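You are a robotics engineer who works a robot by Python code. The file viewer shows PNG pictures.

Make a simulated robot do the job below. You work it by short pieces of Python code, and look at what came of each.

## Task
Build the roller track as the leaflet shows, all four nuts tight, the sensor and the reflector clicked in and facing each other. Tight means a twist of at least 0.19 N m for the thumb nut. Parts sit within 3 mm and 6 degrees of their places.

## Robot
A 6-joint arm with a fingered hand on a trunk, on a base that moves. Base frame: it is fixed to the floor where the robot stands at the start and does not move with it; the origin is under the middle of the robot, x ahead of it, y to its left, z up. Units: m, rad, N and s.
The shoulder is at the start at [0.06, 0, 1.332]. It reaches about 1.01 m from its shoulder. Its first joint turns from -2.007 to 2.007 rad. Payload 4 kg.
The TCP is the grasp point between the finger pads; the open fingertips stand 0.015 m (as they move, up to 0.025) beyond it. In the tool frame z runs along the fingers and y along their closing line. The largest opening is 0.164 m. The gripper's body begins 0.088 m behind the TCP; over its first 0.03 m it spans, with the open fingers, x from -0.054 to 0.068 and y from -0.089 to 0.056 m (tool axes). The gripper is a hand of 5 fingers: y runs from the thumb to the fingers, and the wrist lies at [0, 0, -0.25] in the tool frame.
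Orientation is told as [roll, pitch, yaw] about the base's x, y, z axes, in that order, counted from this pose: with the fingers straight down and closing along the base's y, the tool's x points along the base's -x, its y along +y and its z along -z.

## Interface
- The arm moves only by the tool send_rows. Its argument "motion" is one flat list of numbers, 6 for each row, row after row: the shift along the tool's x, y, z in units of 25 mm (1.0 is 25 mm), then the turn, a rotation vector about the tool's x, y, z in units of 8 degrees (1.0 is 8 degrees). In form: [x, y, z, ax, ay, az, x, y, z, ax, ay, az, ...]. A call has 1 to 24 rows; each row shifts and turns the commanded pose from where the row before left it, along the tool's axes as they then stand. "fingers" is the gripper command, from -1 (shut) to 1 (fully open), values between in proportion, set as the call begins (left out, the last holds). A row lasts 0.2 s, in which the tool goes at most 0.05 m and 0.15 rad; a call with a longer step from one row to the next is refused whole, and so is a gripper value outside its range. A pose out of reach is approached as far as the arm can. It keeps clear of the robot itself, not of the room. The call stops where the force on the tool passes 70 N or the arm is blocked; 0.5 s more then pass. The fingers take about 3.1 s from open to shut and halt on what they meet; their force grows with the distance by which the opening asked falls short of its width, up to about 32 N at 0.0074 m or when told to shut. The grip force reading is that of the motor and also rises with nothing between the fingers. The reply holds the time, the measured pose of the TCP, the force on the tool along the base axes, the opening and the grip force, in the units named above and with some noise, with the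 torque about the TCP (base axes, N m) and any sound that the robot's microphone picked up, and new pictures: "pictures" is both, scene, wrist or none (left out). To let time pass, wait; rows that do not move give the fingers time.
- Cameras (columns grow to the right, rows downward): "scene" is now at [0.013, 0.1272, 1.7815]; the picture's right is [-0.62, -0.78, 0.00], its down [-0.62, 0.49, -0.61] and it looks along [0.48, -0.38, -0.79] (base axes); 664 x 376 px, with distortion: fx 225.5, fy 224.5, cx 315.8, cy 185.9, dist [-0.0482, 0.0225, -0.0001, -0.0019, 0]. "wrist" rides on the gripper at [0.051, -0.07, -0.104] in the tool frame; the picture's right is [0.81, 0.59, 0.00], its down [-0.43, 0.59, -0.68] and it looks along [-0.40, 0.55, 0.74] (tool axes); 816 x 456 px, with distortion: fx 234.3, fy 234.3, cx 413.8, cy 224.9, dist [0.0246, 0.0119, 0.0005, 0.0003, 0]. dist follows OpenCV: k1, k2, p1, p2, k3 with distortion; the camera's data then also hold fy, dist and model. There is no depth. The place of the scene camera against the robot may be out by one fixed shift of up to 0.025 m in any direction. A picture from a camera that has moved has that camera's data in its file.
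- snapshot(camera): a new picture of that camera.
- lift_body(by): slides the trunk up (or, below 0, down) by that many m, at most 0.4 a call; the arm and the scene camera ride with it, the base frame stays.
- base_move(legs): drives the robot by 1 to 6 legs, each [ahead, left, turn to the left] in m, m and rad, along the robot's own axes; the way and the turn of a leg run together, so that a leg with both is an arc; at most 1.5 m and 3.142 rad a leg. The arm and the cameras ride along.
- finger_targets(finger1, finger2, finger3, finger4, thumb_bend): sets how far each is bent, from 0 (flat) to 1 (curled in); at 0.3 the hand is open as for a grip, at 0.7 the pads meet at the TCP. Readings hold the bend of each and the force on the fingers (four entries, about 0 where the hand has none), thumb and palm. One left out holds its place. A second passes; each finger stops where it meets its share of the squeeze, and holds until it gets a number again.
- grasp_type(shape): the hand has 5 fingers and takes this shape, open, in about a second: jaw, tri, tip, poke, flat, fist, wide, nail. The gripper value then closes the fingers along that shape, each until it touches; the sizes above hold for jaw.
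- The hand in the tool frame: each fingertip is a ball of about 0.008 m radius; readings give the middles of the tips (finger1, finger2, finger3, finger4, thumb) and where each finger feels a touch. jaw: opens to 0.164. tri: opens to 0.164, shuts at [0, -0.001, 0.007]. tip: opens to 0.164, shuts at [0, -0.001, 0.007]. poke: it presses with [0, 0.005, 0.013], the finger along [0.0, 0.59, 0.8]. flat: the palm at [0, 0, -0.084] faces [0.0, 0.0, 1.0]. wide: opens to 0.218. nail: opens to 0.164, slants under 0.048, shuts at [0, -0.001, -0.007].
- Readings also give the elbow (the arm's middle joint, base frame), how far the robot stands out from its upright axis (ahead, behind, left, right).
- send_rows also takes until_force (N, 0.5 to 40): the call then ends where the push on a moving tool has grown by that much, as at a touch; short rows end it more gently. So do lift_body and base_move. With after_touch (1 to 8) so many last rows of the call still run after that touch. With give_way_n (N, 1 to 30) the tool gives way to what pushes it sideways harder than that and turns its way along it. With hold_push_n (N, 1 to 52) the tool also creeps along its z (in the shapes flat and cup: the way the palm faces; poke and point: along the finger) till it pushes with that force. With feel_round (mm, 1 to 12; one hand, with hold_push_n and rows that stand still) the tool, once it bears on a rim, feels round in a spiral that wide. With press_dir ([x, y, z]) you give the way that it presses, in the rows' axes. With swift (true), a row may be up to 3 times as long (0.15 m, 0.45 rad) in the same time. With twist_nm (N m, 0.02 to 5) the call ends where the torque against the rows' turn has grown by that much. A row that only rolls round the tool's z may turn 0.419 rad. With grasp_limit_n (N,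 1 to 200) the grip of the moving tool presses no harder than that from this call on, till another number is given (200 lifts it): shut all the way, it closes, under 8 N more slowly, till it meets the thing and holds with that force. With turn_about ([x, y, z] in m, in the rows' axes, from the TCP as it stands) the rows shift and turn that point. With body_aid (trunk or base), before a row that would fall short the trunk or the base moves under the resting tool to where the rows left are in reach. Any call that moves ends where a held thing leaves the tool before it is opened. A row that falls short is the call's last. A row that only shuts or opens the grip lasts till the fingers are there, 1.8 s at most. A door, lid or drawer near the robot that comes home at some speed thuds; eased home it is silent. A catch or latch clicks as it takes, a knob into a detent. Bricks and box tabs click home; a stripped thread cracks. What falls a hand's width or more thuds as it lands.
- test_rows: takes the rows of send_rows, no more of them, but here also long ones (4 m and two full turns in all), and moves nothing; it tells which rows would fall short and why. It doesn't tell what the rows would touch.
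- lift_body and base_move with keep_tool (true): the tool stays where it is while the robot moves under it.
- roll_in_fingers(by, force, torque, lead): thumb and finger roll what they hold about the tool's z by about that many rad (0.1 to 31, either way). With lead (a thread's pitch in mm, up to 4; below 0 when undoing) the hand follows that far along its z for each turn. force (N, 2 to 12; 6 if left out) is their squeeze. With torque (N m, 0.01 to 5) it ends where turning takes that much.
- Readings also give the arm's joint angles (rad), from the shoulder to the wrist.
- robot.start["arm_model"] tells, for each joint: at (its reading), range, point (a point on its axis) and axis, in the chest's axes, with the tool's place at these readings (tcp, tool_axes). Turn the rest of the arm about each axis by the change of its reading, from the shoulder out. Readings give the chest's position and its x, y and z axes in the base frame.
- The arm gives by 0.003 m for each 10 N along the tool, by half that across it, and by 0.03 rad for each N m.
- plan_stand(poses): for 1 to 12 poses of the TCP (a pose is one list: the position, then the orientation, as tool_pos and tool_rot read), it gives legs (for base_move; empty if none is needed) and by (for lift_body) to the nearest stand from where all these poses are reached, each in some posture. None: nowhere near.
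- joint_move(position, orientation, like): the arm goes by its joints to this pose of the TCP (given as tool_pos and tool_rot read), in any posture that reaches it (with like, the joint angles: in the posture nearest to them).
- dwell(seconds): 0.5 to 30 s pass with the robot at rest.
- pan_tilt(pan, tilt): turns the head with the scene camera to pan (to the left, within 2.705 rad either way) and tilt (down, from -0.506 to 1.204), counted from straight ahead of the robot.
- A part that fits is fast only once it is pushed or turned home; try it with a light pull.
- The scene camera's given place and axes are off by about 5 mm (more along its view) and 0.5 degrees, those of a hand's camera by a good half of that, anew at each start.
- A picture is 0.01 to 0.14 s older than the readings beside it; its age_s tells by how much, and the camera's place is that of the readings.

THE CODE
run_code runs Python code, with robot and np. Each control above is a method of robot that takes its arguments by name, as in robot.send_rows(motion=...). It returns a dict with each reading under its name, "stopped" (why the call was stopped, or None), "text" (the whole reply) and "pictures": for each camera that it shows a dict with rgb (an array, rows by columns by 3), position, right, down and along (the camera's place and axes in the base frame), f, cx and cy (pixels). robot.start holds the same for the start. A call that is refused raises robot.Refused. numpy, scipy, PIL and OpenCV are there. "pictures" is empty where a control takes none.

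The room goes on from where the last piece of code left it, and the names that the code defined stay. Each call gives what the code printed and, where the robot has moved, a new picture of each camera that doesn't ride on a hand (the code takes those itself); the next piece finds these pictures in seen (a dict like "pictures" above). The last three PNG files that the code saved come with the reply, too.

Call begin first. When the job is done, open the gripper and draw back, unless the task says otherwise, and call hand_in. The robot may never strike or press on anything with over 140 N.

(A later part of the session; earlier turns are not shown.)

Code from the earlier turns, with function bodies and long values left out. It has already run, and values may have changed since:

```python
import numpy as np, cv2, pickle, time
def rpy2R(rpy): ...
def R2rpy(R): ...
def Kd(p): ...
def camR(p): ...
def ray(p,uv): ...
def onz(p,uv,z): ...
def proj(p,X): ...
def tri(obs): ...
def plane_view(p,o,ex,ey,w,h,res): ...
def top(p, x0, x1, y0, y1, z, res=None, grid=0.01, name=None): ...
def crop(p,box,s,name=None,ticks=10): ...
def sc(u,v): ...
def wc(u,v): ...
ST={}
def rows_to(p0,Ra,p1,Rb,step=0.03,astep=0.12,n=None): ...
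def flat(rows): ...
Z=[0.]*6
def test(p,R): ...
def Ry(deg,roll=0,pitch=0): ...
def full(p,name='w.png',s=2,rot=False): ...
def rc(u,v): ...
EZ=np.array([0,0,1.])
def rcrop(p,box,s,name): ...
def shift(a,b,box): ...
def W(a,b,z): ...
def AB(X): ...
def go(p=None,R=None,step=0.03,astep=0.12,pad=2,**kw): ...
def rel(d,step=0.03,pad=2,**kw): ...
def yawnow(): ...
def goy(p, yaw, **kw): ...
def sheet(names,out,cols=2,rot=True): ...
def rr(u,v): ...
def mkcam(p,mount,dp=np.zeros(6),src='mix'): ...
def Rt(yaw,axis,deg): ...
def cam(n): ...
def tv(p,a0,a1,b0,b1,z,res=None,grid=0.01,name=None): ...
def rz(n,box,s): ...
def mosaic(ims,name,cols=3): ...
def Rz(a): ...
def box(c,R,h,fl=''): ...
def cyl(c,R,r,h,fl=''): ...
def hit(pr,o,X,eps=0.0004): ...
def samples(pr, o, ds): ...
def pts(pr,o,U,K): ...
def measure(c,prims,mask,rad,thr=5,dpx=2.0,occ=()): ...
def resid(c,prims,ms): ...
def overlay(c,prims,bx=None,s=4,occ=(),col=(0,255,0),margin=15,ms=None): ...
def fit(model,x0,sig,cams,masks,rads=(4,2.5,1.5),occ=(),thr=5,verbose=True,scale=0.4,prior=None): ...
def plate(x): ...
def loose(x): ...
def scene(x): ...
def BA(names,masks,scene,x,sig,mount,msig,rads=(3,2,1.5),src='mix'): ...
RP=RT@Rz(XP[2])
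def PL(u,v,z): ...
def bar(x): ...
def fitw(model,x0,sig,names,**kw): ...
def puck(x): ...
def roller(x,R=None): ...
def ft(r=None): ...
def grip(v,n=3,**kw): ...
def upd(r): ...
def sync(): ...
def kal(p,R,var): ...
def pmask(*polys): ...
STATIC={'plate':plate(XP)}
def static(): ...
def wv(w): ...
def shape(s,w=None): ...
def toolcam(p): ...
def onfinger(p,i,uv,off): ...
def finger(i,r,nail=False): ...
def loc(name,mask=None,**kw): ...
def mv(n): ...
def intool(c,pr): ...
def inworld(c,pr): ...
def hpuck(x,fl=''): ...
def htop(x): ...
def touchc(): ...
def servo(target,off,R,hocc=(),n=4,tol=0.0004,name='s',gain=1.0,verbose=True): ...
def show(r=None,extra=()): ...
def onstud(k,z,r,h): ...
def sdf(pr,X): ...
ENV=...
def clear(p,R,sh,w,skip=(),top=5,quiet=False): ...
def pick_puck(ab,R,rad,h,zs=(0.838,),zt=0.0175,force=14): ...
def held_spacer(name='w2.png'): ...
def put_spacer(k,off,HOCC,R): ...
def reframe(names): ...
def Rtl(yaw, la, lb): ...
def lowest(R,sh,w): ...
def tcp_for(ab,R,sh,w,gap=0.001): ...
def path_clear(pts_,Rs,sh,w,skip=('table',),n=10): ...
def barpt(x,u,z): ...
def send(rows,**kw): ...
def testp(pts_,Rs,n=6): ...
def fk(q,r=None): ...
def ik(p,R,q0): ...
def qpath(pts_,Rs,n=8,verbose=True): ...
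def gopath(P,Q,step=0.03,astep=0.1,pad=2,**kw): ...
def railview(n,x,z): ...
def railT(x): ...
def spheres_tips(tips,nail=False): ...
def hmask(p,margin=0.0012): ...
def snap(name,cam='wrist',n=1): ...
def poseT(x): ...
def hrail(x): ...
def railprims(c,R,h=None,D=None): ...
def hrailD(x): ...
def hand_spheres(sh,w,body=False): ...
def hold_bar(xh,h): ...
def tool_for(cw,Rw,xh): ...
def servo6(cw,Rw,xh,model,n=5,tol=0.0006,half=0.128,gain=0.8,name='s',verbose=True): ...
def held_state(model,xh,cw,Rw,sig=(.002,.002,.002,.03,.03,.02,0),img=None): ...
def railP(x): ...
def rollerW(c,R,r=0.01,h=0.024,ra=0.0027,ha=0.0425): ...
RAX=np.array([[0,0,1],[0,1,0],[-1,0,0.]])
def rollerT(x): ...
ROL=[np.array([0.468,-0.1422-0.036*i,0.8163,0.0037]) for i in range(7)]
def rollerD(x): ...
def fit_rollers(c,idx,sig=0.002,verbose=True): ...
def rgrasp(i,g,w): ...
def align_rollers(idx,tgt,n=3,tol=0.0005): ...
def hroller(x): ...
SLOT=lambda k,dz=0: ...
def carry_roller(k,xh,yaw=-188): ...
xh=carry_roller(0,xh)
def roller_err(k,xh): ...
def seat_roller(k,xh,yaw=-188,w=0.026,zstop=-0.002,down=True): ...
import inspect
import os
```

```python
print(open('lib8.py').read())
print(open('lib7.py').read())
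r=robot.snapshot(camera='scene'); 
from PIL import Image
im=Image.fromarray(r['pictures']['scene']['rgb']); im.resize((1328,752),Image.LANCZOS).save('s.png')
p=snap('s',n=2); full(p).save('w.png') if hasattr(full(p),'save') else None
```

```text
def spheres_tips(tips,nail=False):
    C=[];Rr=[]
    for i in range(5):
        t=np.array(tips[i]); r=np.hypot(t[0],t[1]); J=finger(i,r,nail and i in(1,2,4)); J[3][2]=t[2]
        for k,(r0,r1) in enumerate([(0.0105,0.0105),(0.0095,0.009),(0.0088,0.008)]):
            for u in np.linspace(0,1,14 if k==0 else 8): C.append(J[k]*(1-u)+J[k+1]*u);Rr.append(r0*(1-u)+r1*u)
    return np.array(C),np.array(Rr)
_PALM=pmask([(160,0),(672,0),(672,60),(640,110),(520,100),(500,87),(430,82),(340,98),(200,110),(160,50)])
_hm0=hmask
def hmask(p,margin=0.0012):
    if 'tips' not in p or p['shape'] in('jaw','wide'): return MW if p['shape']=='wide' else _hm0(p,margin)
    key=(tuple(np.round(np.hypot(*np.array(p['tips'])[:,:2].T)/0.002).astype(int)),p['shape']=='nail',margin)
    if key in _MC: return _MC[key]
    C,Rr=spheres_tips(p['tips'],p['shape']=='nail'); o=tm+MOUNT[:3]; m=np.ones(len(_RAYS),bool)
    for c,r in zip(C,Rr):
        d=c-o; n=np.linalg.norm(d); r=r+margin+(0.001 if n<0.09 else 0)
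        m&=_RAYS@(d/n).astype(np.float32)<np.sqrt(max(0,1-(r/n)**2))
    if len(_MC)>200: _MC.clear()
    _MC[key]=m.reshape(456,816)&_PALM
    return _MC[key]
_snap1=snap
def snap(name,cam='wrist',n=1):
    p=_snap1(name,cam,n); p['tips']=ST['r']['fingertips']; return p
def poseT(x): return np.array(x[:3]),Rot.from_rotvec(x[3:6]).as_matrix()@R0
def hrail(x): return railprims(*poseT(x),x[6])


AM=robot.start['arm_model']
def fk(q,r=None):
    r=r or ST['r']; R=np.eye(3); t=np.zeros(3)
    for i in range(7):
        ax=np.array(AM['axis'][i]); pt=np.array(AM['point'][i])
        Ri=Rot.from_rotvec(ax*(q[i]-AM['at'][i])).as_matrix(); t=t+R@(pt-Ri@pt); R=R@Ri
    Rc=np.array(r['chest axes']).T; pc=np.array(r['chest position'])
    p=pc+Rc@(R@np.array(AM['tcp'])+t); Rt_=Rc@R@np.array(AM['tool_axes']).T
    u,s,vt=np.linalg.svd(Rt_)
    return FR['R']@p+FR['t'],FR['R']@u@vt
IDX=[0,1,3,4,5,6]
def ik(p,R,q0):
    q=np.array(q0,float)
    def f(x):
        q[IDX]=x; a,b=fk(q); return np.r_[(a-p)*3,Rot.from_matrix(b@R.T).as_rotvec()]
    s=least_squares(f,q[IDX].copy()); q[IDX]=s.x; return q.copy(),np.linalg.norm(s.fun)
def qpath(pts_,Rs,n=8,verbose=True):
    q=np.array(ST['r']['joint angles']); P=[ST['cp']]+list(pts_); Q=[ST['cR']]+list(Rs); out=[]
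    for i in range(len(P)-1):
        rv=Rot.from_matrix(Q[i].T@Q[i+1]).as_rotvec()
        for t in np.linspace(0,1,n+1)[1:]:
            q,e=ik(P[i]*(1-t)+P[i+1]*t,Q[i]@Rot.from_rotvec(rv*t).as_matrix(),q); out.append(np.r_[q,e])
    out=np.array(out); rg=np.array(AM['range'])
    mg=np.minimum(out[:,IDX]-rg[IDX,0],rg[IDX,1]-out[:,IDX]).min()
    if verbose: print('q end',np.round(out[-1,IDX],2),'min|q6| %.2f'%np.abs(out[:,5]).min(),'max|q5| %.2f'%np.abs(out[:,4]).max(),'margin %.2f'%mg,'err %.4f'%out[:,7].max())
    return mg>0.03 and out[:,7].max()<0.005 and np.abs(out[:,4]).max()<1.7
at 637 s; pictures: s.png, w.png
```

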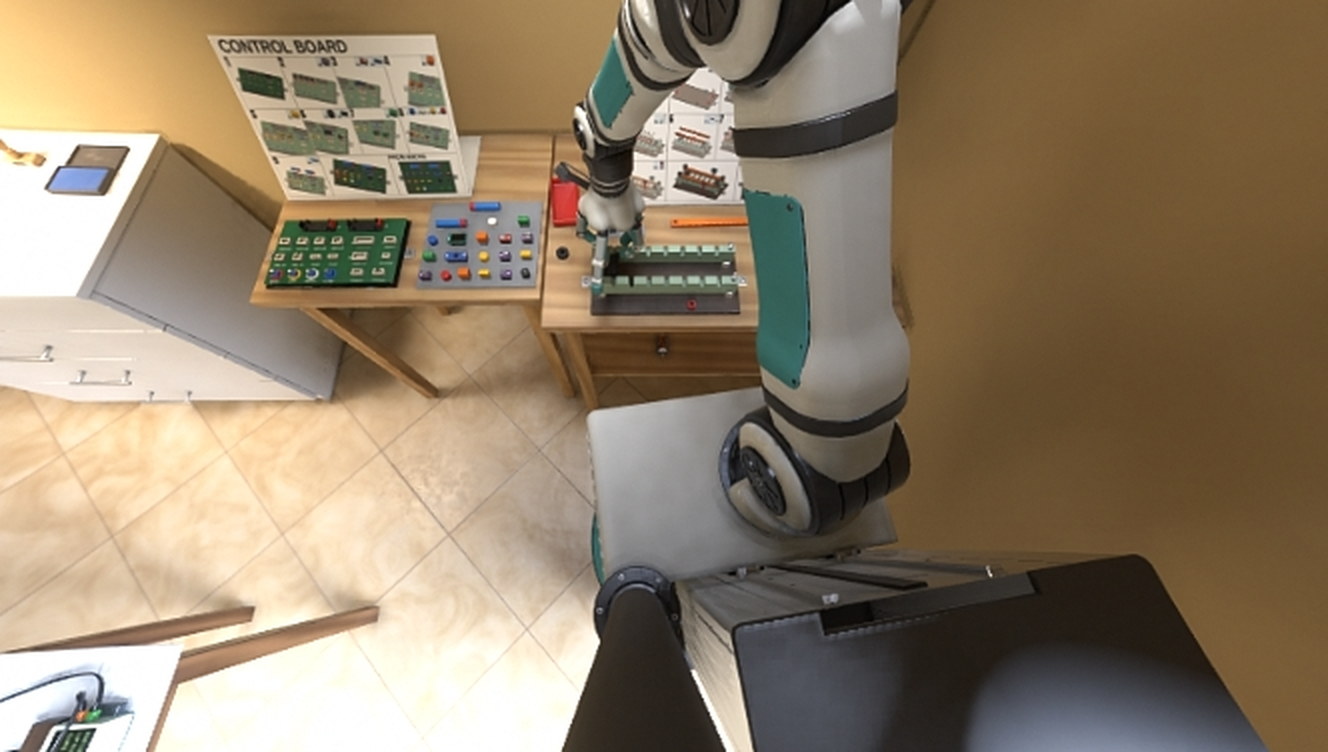

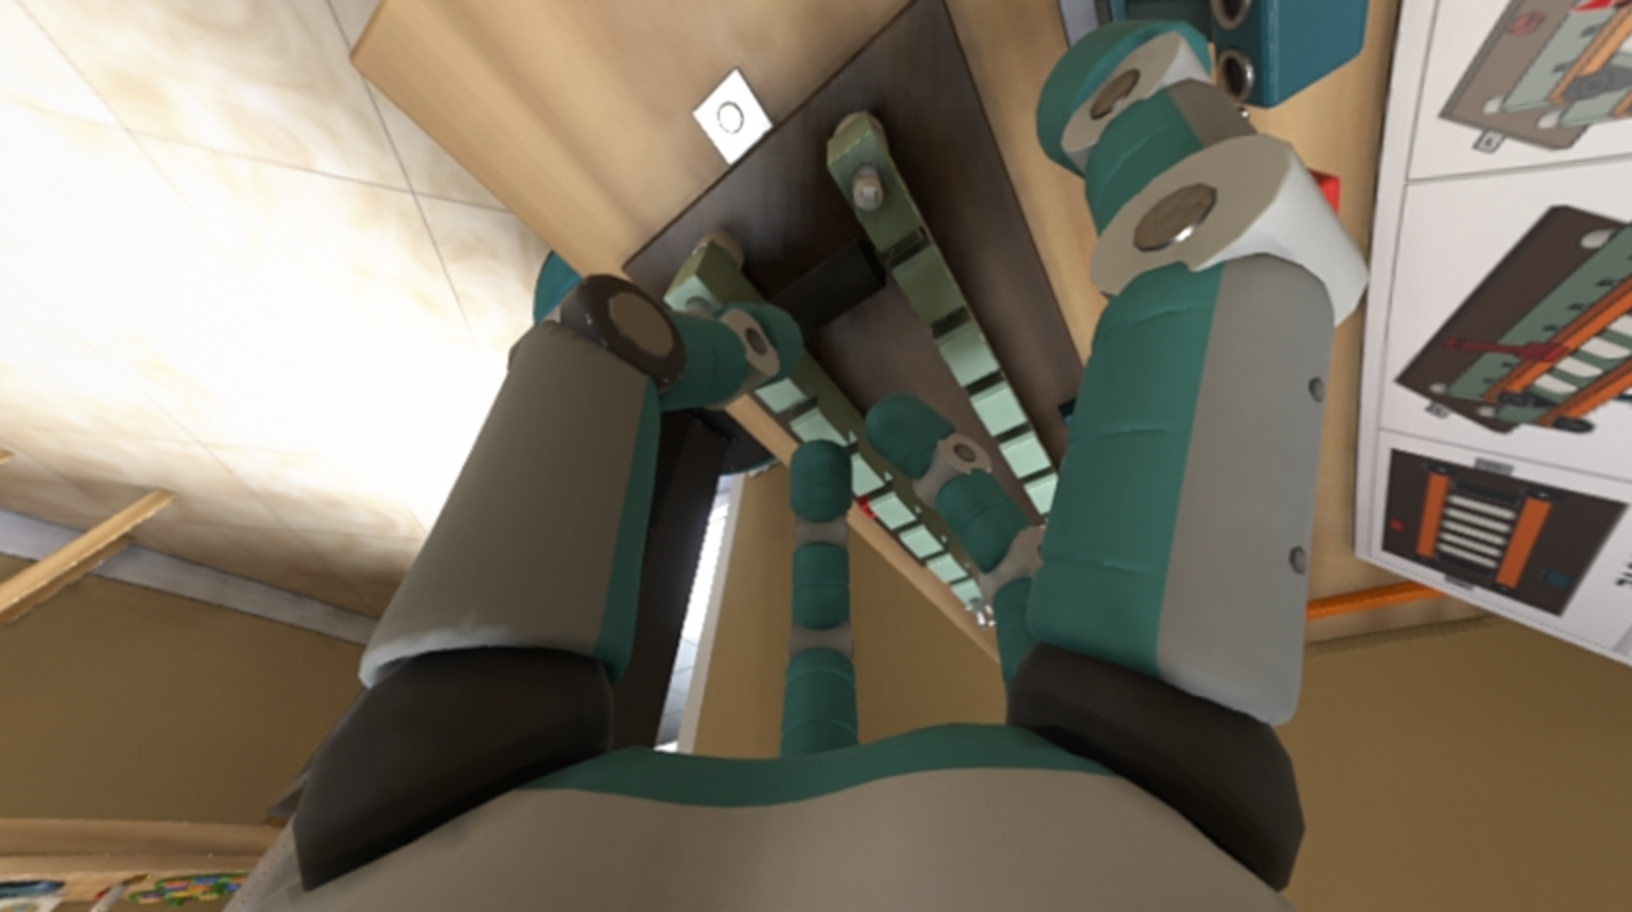

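```python
print(np.round(ROL,4))
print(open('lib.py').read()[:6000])
R=Ry(-187.8)
way=[W(0.49,0.15,0.935),W(0.47,-0.2,0.935),W(ROL[5][0],ROL[5][1],0.90)]
Rs=[R]*3
print(qpath(way,Rs)); path_clear(way,Rs,'now',0)
clear(rgrasp(5,0.016,0.024),R,'tip',0.024)
clear(rgrasp(5,0.003,0.024),R,'tip',0.024)
```

```text
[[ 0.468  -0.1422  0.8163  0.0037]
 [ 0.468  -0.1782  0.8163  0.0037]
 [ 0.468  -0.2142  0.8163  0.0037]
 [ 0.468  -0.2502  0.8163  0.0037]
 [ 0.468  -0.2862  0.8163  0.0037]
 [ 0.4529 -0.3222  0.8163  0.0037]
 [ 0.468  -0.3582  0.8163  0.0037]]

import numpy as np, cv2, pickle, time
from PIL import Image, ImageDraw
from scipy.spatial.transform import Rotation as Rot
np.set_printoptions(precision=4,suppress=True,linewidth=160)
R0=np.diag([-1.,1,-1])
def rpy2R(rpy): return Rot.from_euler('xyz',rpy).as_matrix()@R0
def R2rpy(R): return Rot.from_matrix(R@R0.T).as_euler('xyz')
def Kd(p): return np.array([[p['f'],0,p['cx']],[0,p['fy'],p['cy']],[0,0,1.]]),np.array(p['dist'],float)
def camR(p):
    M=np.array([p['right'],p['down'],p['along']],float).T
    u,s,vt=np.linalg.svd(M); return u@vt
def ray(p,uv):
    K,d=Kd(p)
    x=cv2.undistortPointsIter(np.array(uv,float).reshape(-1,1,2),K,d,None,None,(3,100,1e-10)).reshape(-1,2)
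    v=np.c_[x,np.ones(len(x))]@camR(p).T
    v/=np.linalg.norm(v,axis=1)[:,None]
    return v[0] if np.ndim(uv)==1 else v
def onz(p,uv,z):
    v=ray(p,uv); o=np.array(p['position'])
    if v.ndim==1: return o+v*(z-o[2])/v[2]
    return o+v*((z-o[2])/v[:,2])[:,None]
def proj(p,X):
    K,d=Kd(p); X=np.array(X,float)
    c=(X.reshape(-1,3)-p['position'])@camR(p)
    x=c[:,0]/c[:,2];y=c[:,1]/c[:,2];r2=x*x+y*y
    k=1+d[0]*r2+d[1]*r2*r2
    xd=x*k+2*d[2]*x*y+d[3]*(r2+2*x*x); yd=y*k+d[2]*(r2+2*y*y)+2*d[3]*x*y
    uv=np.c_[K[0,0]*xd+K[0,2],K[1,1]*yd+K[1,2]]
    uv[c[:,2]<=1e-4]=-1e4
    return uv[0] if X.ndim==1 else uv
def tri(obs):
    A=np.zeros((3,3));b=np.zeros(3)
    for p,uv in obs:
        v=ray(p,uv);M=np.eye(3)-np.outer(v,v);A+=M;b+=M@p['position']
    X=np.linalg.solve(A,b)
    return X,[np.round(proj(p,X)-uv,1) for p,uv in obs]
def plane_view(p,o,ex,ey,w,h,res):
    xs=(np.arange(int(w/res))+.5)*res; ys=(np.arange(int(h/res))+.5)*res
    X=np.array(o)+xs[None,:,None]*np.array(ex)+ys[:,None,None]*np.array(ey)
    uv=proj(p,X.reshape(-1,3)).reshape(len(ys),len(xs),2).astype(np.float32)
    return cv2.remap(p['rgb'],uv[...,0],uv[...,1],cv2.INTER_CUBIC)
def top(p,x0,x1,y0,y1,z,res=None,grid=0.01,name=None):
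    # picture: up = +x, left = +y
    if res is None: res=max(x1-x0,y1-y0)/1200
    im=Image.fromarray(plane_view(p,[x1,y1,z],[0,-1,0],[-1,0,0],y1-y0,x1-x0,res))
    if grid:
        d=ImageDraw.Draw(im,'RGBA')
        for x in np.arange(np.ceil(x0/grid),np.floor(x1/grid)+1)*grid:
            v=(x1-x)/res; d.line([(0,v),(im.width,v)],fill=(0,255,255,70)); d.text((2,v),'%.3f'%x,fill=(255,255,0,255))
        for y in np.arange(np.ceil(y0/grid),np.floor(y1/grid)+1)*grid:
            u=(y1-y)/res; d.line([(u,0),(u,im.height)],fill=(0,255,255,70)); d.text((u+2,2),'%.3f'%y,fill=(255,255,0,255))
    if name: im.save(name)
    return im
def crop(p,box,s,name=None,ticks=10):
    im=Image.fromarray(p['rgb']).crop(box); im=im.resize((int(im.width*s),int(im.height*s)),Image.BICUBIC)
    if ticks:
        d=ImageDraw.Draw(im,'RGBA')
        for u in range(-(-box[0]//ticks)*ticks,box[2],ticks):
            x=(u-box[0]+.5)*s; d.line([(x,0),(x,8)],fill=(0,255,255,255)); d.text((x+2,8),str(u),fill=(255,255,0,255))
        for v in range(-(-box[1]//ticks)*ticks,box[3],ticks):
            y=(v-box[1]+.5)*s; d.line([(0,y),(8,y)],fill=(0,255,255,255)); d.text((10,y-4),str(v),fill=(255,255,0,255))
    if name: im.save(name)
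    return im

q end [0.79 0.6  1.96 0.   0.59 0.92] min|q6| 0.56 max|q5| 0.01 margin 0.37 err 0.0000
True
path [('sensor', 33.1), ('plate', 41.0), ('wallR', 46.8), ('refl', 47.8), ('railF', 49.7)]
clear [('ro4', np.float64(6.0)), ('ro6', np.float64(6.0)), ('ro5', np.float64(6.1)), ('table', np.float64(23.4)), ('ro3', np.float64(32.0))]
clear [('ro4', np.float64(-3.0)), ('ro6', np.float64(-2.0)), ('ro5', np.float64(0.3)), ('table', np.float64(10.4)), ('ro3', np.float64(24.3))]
at 637 s; pictures: none, as the robot has not moved
```

```python
r=gopath(way,Rs,step=0.025,astep=0.08); show(r)
r=grip(wv(0.024),n=5,grasp_limit_n=7); show(r); print(ST['r']['fingertips'], ST.get('shape'))
tgt=rgrasp(5,0.016,0.024)
r=go(tgt,R,step=0.012); show(r)
c,o=align_rollers([3,4,5,6],tgt)
print({i:np.round(o[i],4) for i in o})
overlay(c,sum([rollerT(o[i]) for i in o],[]),bx=(200,120,620,420),s=3.5).save('w1.png')
```

```text
t=643.6 ab=[ 0.4529 -0.3223  0.8991] cmd=[ 0.4529 -0.3221  0.8994] rpy=[ -0.1  -0.1 171.8] F=[-0.3  0.2 -0.2] T=[ 0.01  0.03 -0.03] w=0.0654 g=0.0
t=645.3 ab=[ 0.4529 -0.3223  0.8991] cmd=[ 0.4529 -0.3221  0.8994] rpy=[ -0.1  -0.1 171.8] F=[ 0.1 -0.   0. ] T=[-0.03  0.03  0.02] w=0.0224 g=0.1
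[[0.1106, -0.036, -0.0092], [0.0102, 0.0164, 0.0065], [-0.0115, 0.0162, 0.0067], [-0.1103, -0.0354, -0.0085], [-0.0002, -0.0204, 0.0079]] None
t=647.1 ab=[ 0.4516 -0.3241  0.8396] cmd=[ 0.4524 -0.3241  0.8394] rpy=[  0.   -0.2 172.3] F=[-0.1 -0.2 -0.2] T=[-0.04  0.01 -0.02] w=0.0224 g=0.0
 err [ 0.6 -0.6 -0.6] [array([ 0.2, -1. ]), array([-0.2, -0.8]), array([-0.1,  0.9]), array([0.1, 0.8])]
 err [ 0.4 -0.5 -0.6] [array([ 0.1, -0.8]), array([-0.1, -0.7]), array([-0.4,  0.9]), array([0.2, 0.7])]
 err [-0.9  0.7 -0.2] [array([ 0. , -0.5]), array([-0. , -0.6]), array([-0.4,  0.8]), array([0.4, 0.5])]
 err [-0.1  1.1  0.3] [array([-0.,  0.]), array([-0. ,  0.2]), array([ 0., -0.]), array([ 0.6, -0.2])]
{3: array([ 0.4677, -0.2502,  0.8163, -0.0045]), 4: array([ 0.4677, -0.286 ,  0.8163,  0.0048]), 5: array([ 0.4527, -0.3222,  0.8163, -0.0066]), 6: array([ 0.4683, -0.3584,  0.8163,  0.0009])}
at 650 s; pictures: scene, w1.png
```

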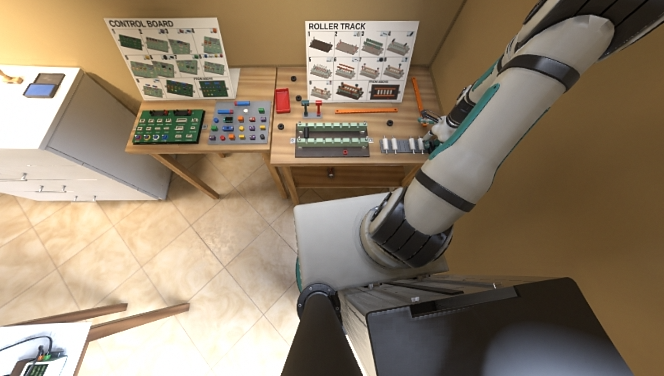

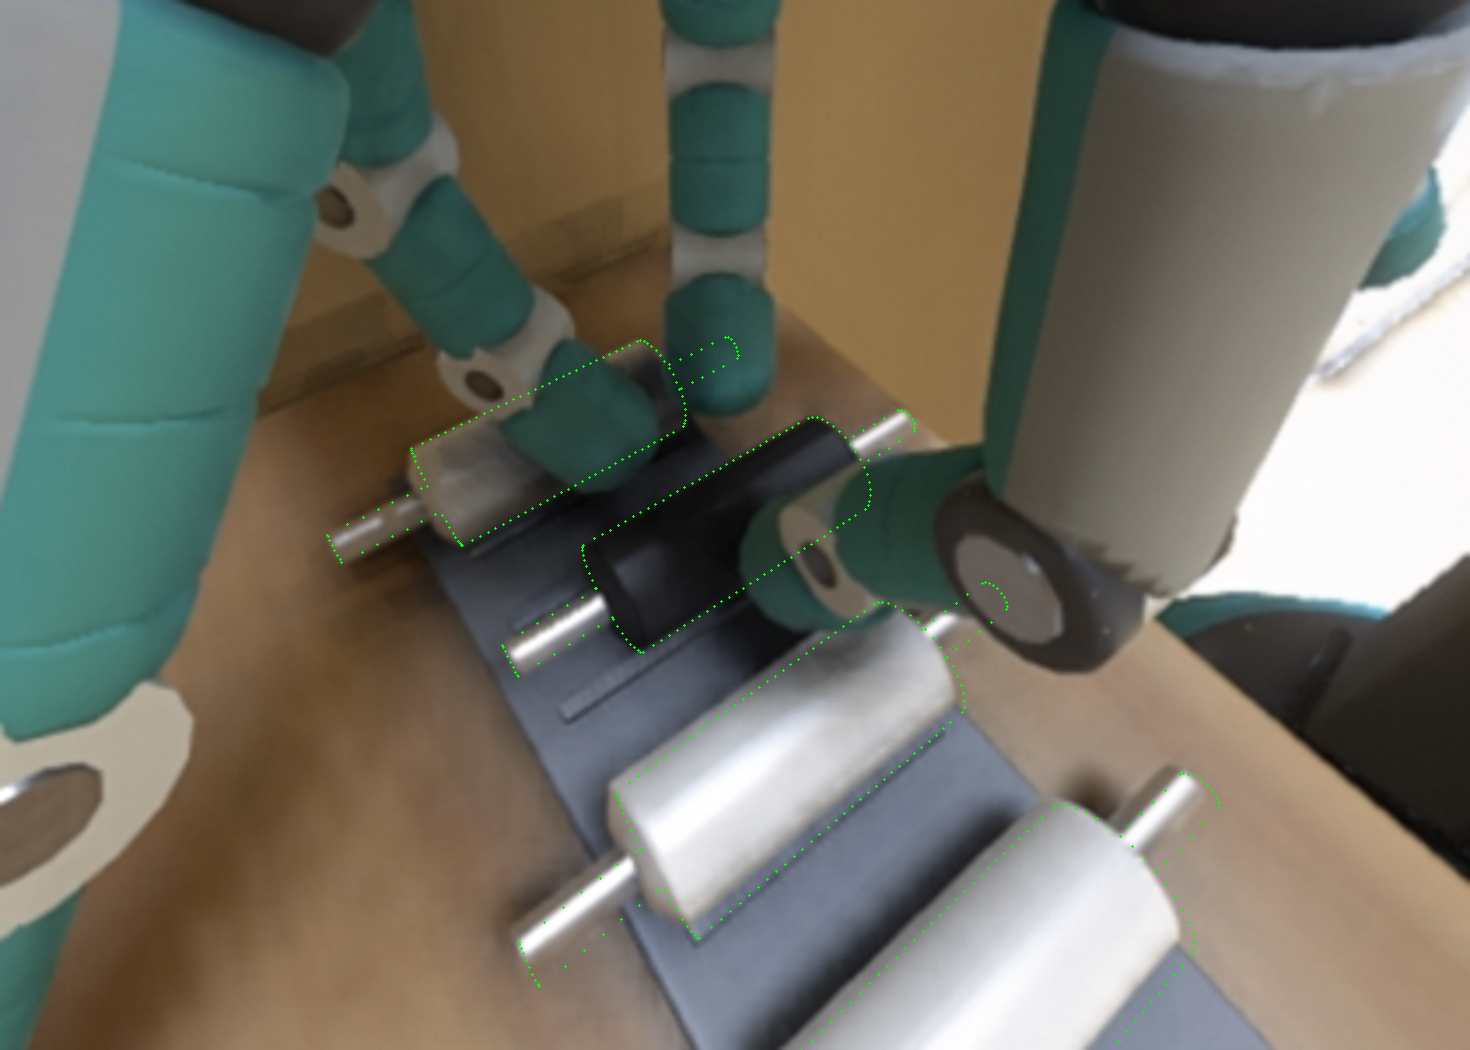

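```python
r=go(rgrasp(5,0.004,0.024),R,step=0.001,until_force=1.5); show(r,['finger touches'] if 'finger touches' in r else []); print(r['stopped'])
snap('s',n=2); c=cam('s'); o=fit_rollers(c,[3,4,5,6],verbose=False); print({i:np.round((o[i]-ROL[i])*1000,1) for i in o})
print(list(r.keys()))
overlay(c,sum([rollerT(o[i]) for i in o],[]),bx=(200,120,620,420),s=3.5).save('w1.png')
```

```text
t=652.8 ab=[ 0.4514 -0.3232  0.8285] cmd=[ 0.4528 -0.3241  0.8274] rpy=[  0.   -0.2 172.3] F=[-0.6 -0.2 -0.4] T=[0.01 0.   0.01] w=0.0224 g=0.1
None
{3: array([-0.3, -1. ,  0. , -1.8]), 4: array([-0.1,  0.1,  0. , -1.5]), 5: array([-0.6, -0. ,  0. , -8. ]), 6: array([ 0.2, -1.4,  0. ,  7. ])}
['stopped', 'text', 'time_s', 'tool_pos', 'tool_rot', 'ft_force', 'mean force', 'wrist_torque', 'width', 'grip_force', 'shape', 'bend', 'finger forces', 'fingertips', 'joint angles', 'elbow', "joints allow a turn about the tool's z of", 'trunk travel left (down, up)', 'robot x, y, heading', 'stands out', 'chest position', 'chest axes', 'head pan, tilt', 'pictures']
at 653 s; pictures: scene, w1.png
```

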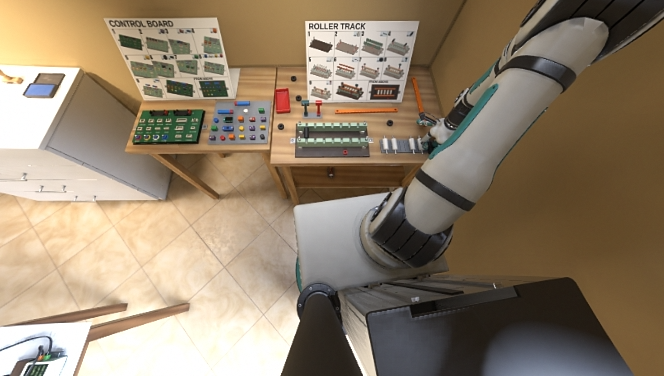

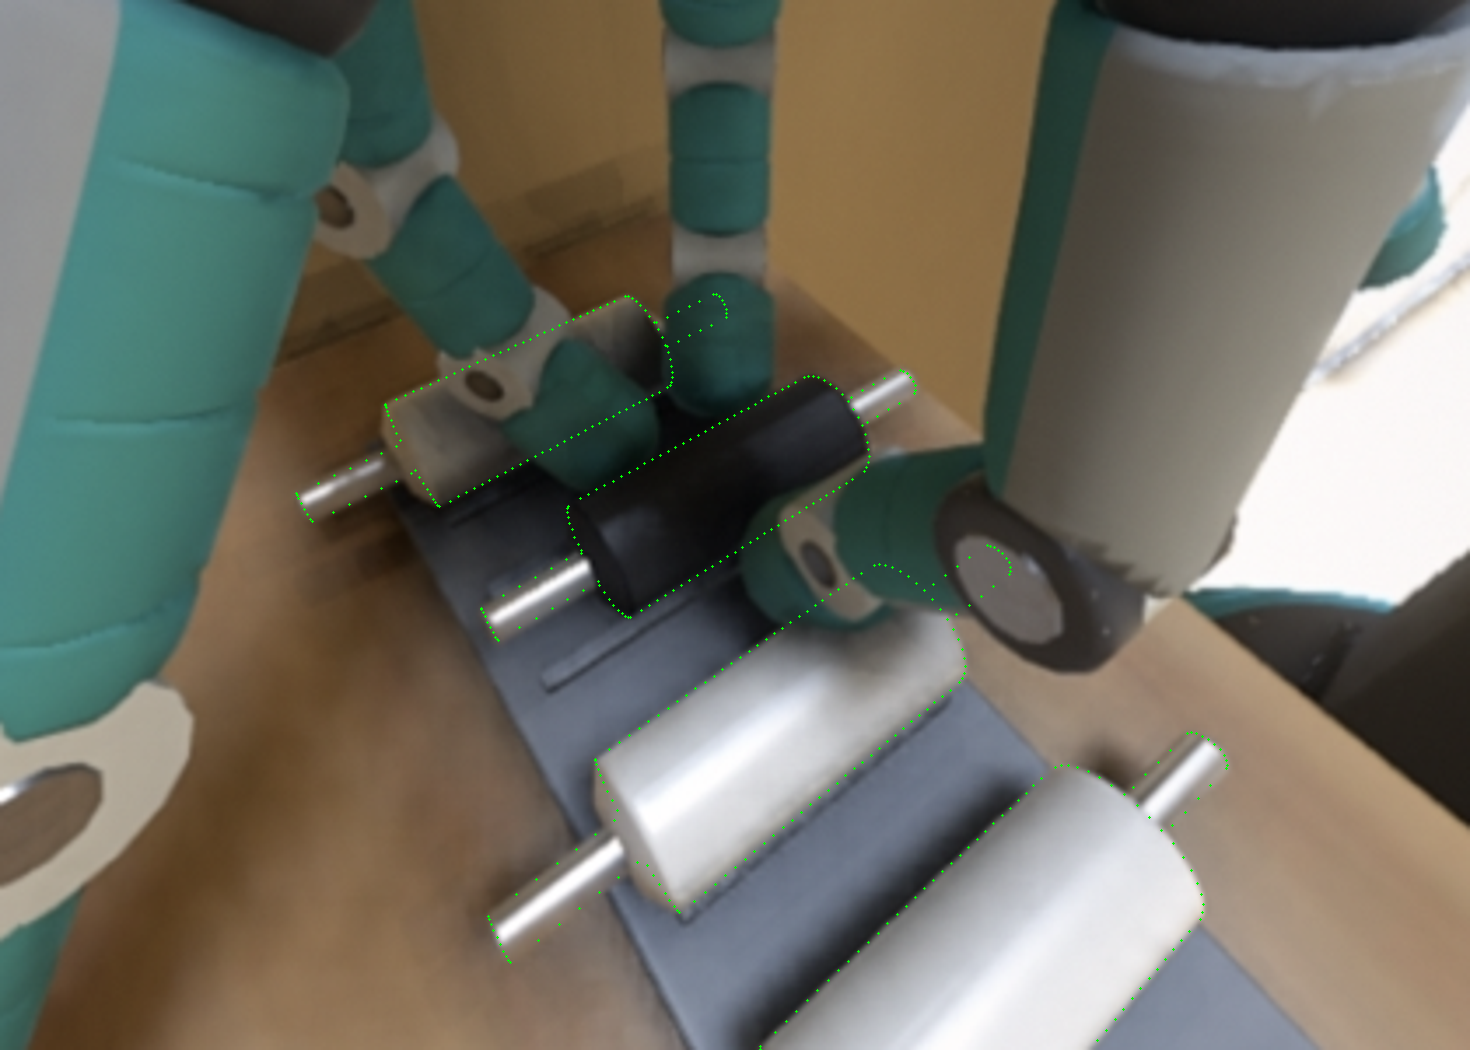

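```python
r=rel(EZ*-0.0015,step=0.0007,until_force=1.0); show(r); print(r['stopped'])
def roller_close():
    r=grip(-1,n=6,grasp_limit_n=7); show(r,['finger forces'])
    r=rel(EZ*0.006,step=0.002); show(r,['finger forces'])
    p=snap('g',n=2); t=toolcam(p)
    xh=fit(hroller,[0,-0.002,0.0105,0,0,0],[.002,.002,.002,0,.03,.03],[t],[hmask(p)],thr=4,rads=(5,3,1.5))
    overlay(t,hroller(xh),bx=(200,120,620,420),s=3.5).save('w1.png')
    return xh
xh=roller_close()
```

```text
t=653.8 ab=[ 0.4515 -0.3232  0.828 ] cmd=[ 0.4515 -0.3232  0.828 ] rpy=[  0.   -0.2 172.3] F=[-0.  -0.7 -0.3] T=[-0.01  0.02 -0.01] w=0.0238 g=0.0 STOP: stopped in row 3: the force on the tool changed by as much as was asked
stopped in row 3: the force on the tool changed by as much as was asked; the commanded pose now lies on the row's line, as far along as the tool got
t=655.7 ab=[ 0.4515 -0.3233  0.828 ] cmd=[ 0.4515 -0.3232  0.828 ] rpy=[  0.   -0.2 172.3] F=[-0.2 -0.5  0.6] T=[-0.04  0.02  0.02] w=0.0178 g=6.9 | finger forces: [0.0, 2.6, 3.3, 0.0, 5.8, 0.0]
t=657.2 ab=[ 0.4522 -0.3231  0.8344] cmd=[ 0.4519 -0.3231  0.8342] rpy=[  0.   -0.2 172.3] F=[-0.2 -0.  -0.3] T=[0.04 0.02 0.03] w=0.0174 g=6.7 | finger forces: [0.0, 2.5, 3.2, 0.1, 5.7, 0.0]
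fit [ 0.0006 -0.0028  0.012   0.      0.0027 -0.0046] sd(mm) [ 0.16  0.23  0.39  0.   11.5   6.3 ] n 73 med 0.25
at 657 s; pictures: scene, w1.png
```

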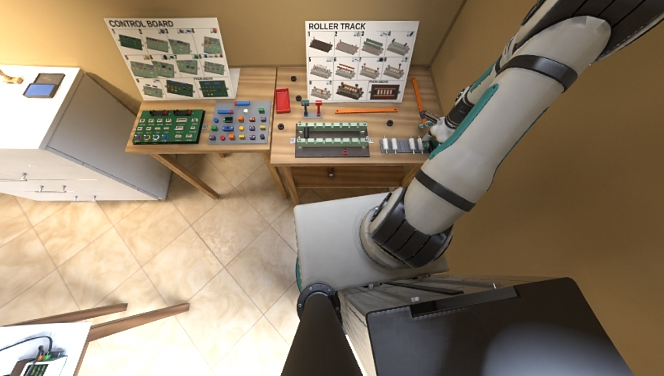

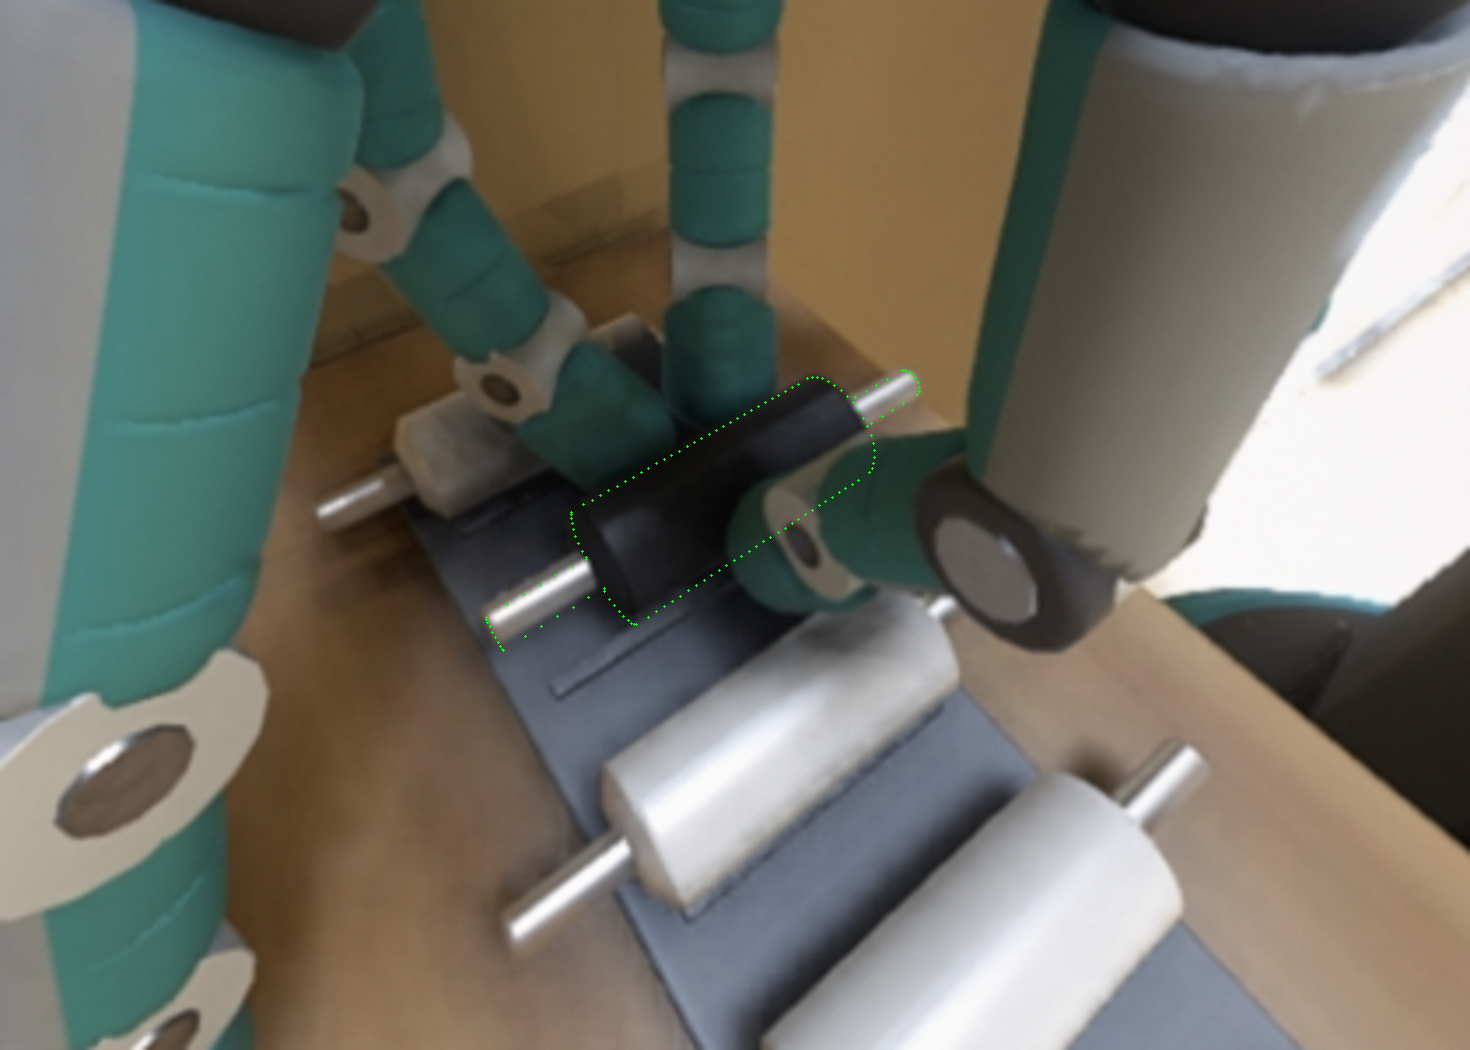

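```python
r=rel(EZ*0.02,step=0.006); show(r,['finger forces'])
r=upd(robot.finger_targets(finger1=0.38,finger4=0.38)); show(r,['finger forces','fingertips'])
ENV.pop('ro5')
xh2=carry_roller(6,xh,yaw=-8); print(xh2)
```

```text
t=658.4 ab=[ 0.4519 -0.3233  0.8532] cmd=[ 0.4519 -0.3232  0.8538] rpy=[  0.   -0.3 172.3] F=[ 0.6 -0.1 -0.6] T=[ 0.02  0.01 -0.02] w=0.0173 g=7.1 | finger forces: [0.0, 2.5, 3.2, 0.0, 5.8, 0.0]
t=659.3 ab=[ 0.452  -0.3233  0.8531] cmd=[ 0.4519 -0.3232  0.8538] rpy=[  0.   -0.2 172.3] F=[-0.1  0.  -0.5] T=[ 0.02  0.03 -0.03] w=0.0747 g=6.0 | finger forces: [0.0, 2.8, 3.1, 0.0, 5.9, 0.0] | fingertips: [[0.0893, -0.0288, 0.0046], [0.0099, 0.0132, 0.0057], [-0.009, 0.0131, 0.0069], [-0.1004, -0.0319, -0.0006], [-0.0003, -0.0162, 0.0068]]
q end [ 0.13  0.54  2.13 -0.    0.47 -1.55] min|q6| 0.47 max|q5| 0.00 margin 0.40 err 0.0000
path [('railB', 17.0), ('railF', 18.5), ('plate', 24.5), ('wallR', 45.8), ('s2', 47.3)]
t=673.1 ab=[ 0.4999 -0.0241  0.8853] cmd=[ 0.4993 -0.0246  0.886 ] rpy=[ 0.1 -0.2 -8.4] F=[-0.3 -0.2 -0.6] T=[ 0.03 -0.03  0.  ] w=0.0747 g=6.1
fit [ 0.0007 -0.0017  0.0127  0.      0.0008  0.0065] sd(mm) [0.14 0.18 0.31 0.   8.58 5.14] n 81 med 0.23
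 ends err mm [-2.2 -2.8 -5.2] [-2.2 -1.8 -5.2] rot mrad [ 0.4  0.1 15. ]
 ends err mm [-0.2 -0.6 -0.6] [-0.2 -0.8 -0.6] rot mrad [ 1.4 -0.6 -2.4]
 ends err mm [ 0.1  0.1 -0.8] [ 0.1 -0.1 -0.7] rot mrad [ 0.7 -0.5 -2.9]
[ 0.0007 -0.0017  0.0127  0.      0.0008  0.0065]
at 675 s; pictures: scene, w1.png
```

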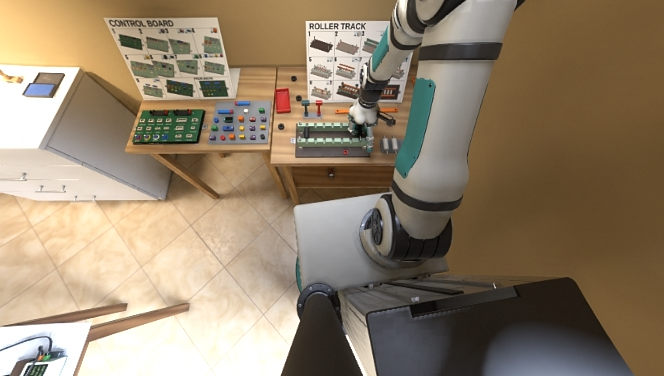

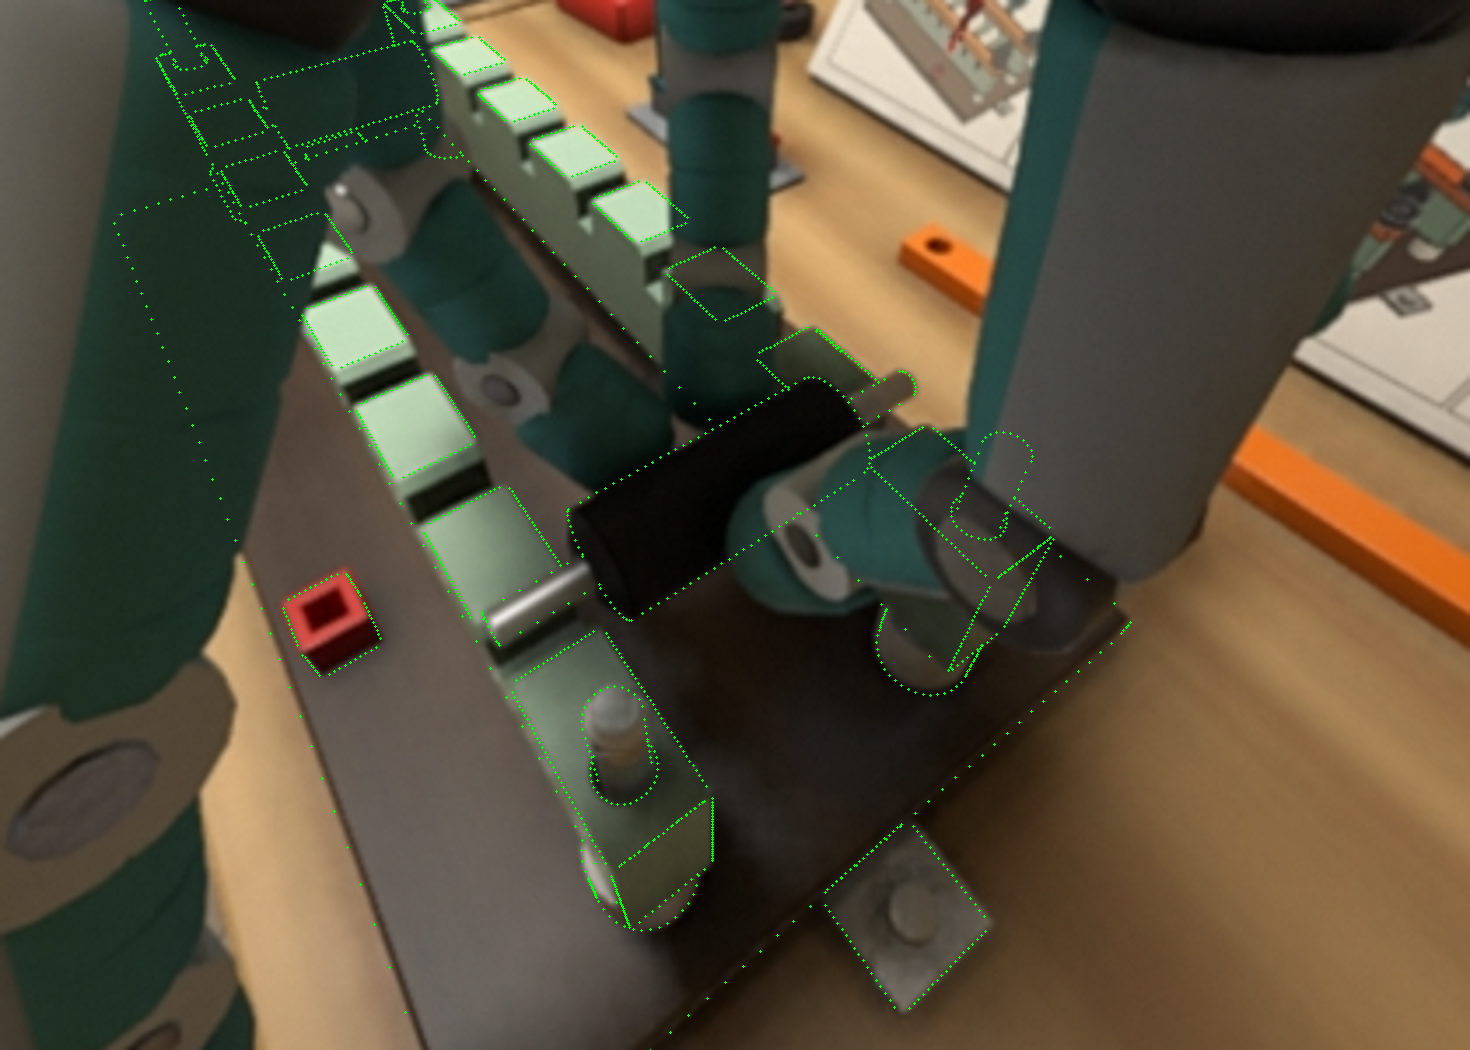

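```python
ok=seat_roller(6,xh2,yaw=-8); print(ok)
```

```text
t=677.3 ab=[ 0.4973 -0.0265  0.8681] cmd=[ 0.4983 -0.0258  0.8684] rpy=[ 0.  -0.2 -7.4] F=[ 0.4  0.4 -0.2] T=[0.02 0.04 0.  ] w=0.0747 g=5.5
 roller rel. seat [-0.1 -0.4  3.2] in hand [ 0.8 -1.8 12.8]
t=679.1 ab=[ 0.4974 -0.028   0.8657] cmd=[ 0.4974 -0.028   0.8657] rpy=[ 0.  -0.2 -7.4] F=[0.2 1.3 0.5] T=[ 0.01 -0.02  0.  ] w=0.0749 g=6.1 STOP: stopped in row 6: the force on the tool changed by as much as was asked
 roller rel. seat [-0.1 -0.7  0.4] in hand [ 0.7 -1.7 12.9]
fingers w 0.0632 bend [0.34, 0.63, 0.63, 0.17, 0.63] [[77.9, -24.8, 5.7], [13.4, 18.6, 6.6], [-13.4, 17.7, 7.0], [-100.5, -32.8, -0.3], [-0.1, -22.7, 7.0]]
t=683.0 ab=[ 0.497  -0.0271  0.8809] cmd=[ 0.4981 -0.0265  0.88  ] rpy=[ 0.  -0.2 -7.4] F=[0.4 0.2 0.6] T=[ 0.01 -0.02 -0.01] w=0.0552 g=0.0
loc s TP [ 0.4984 -0.0265  0.9251] -cmd [0.4 0.1 0.1] rot [-0.   1.2  1.1] sd [0.1  0.09 0.16 0.93 1.09 0.58] n 722 med 0.28
fit [-0.0003  0.0006 -0.002  -0.0022] sd(mm) [0.31 0.46 1.11 7.26] n 67 med 0.15
True
at 684 s; pictures: scene, w1.png
```

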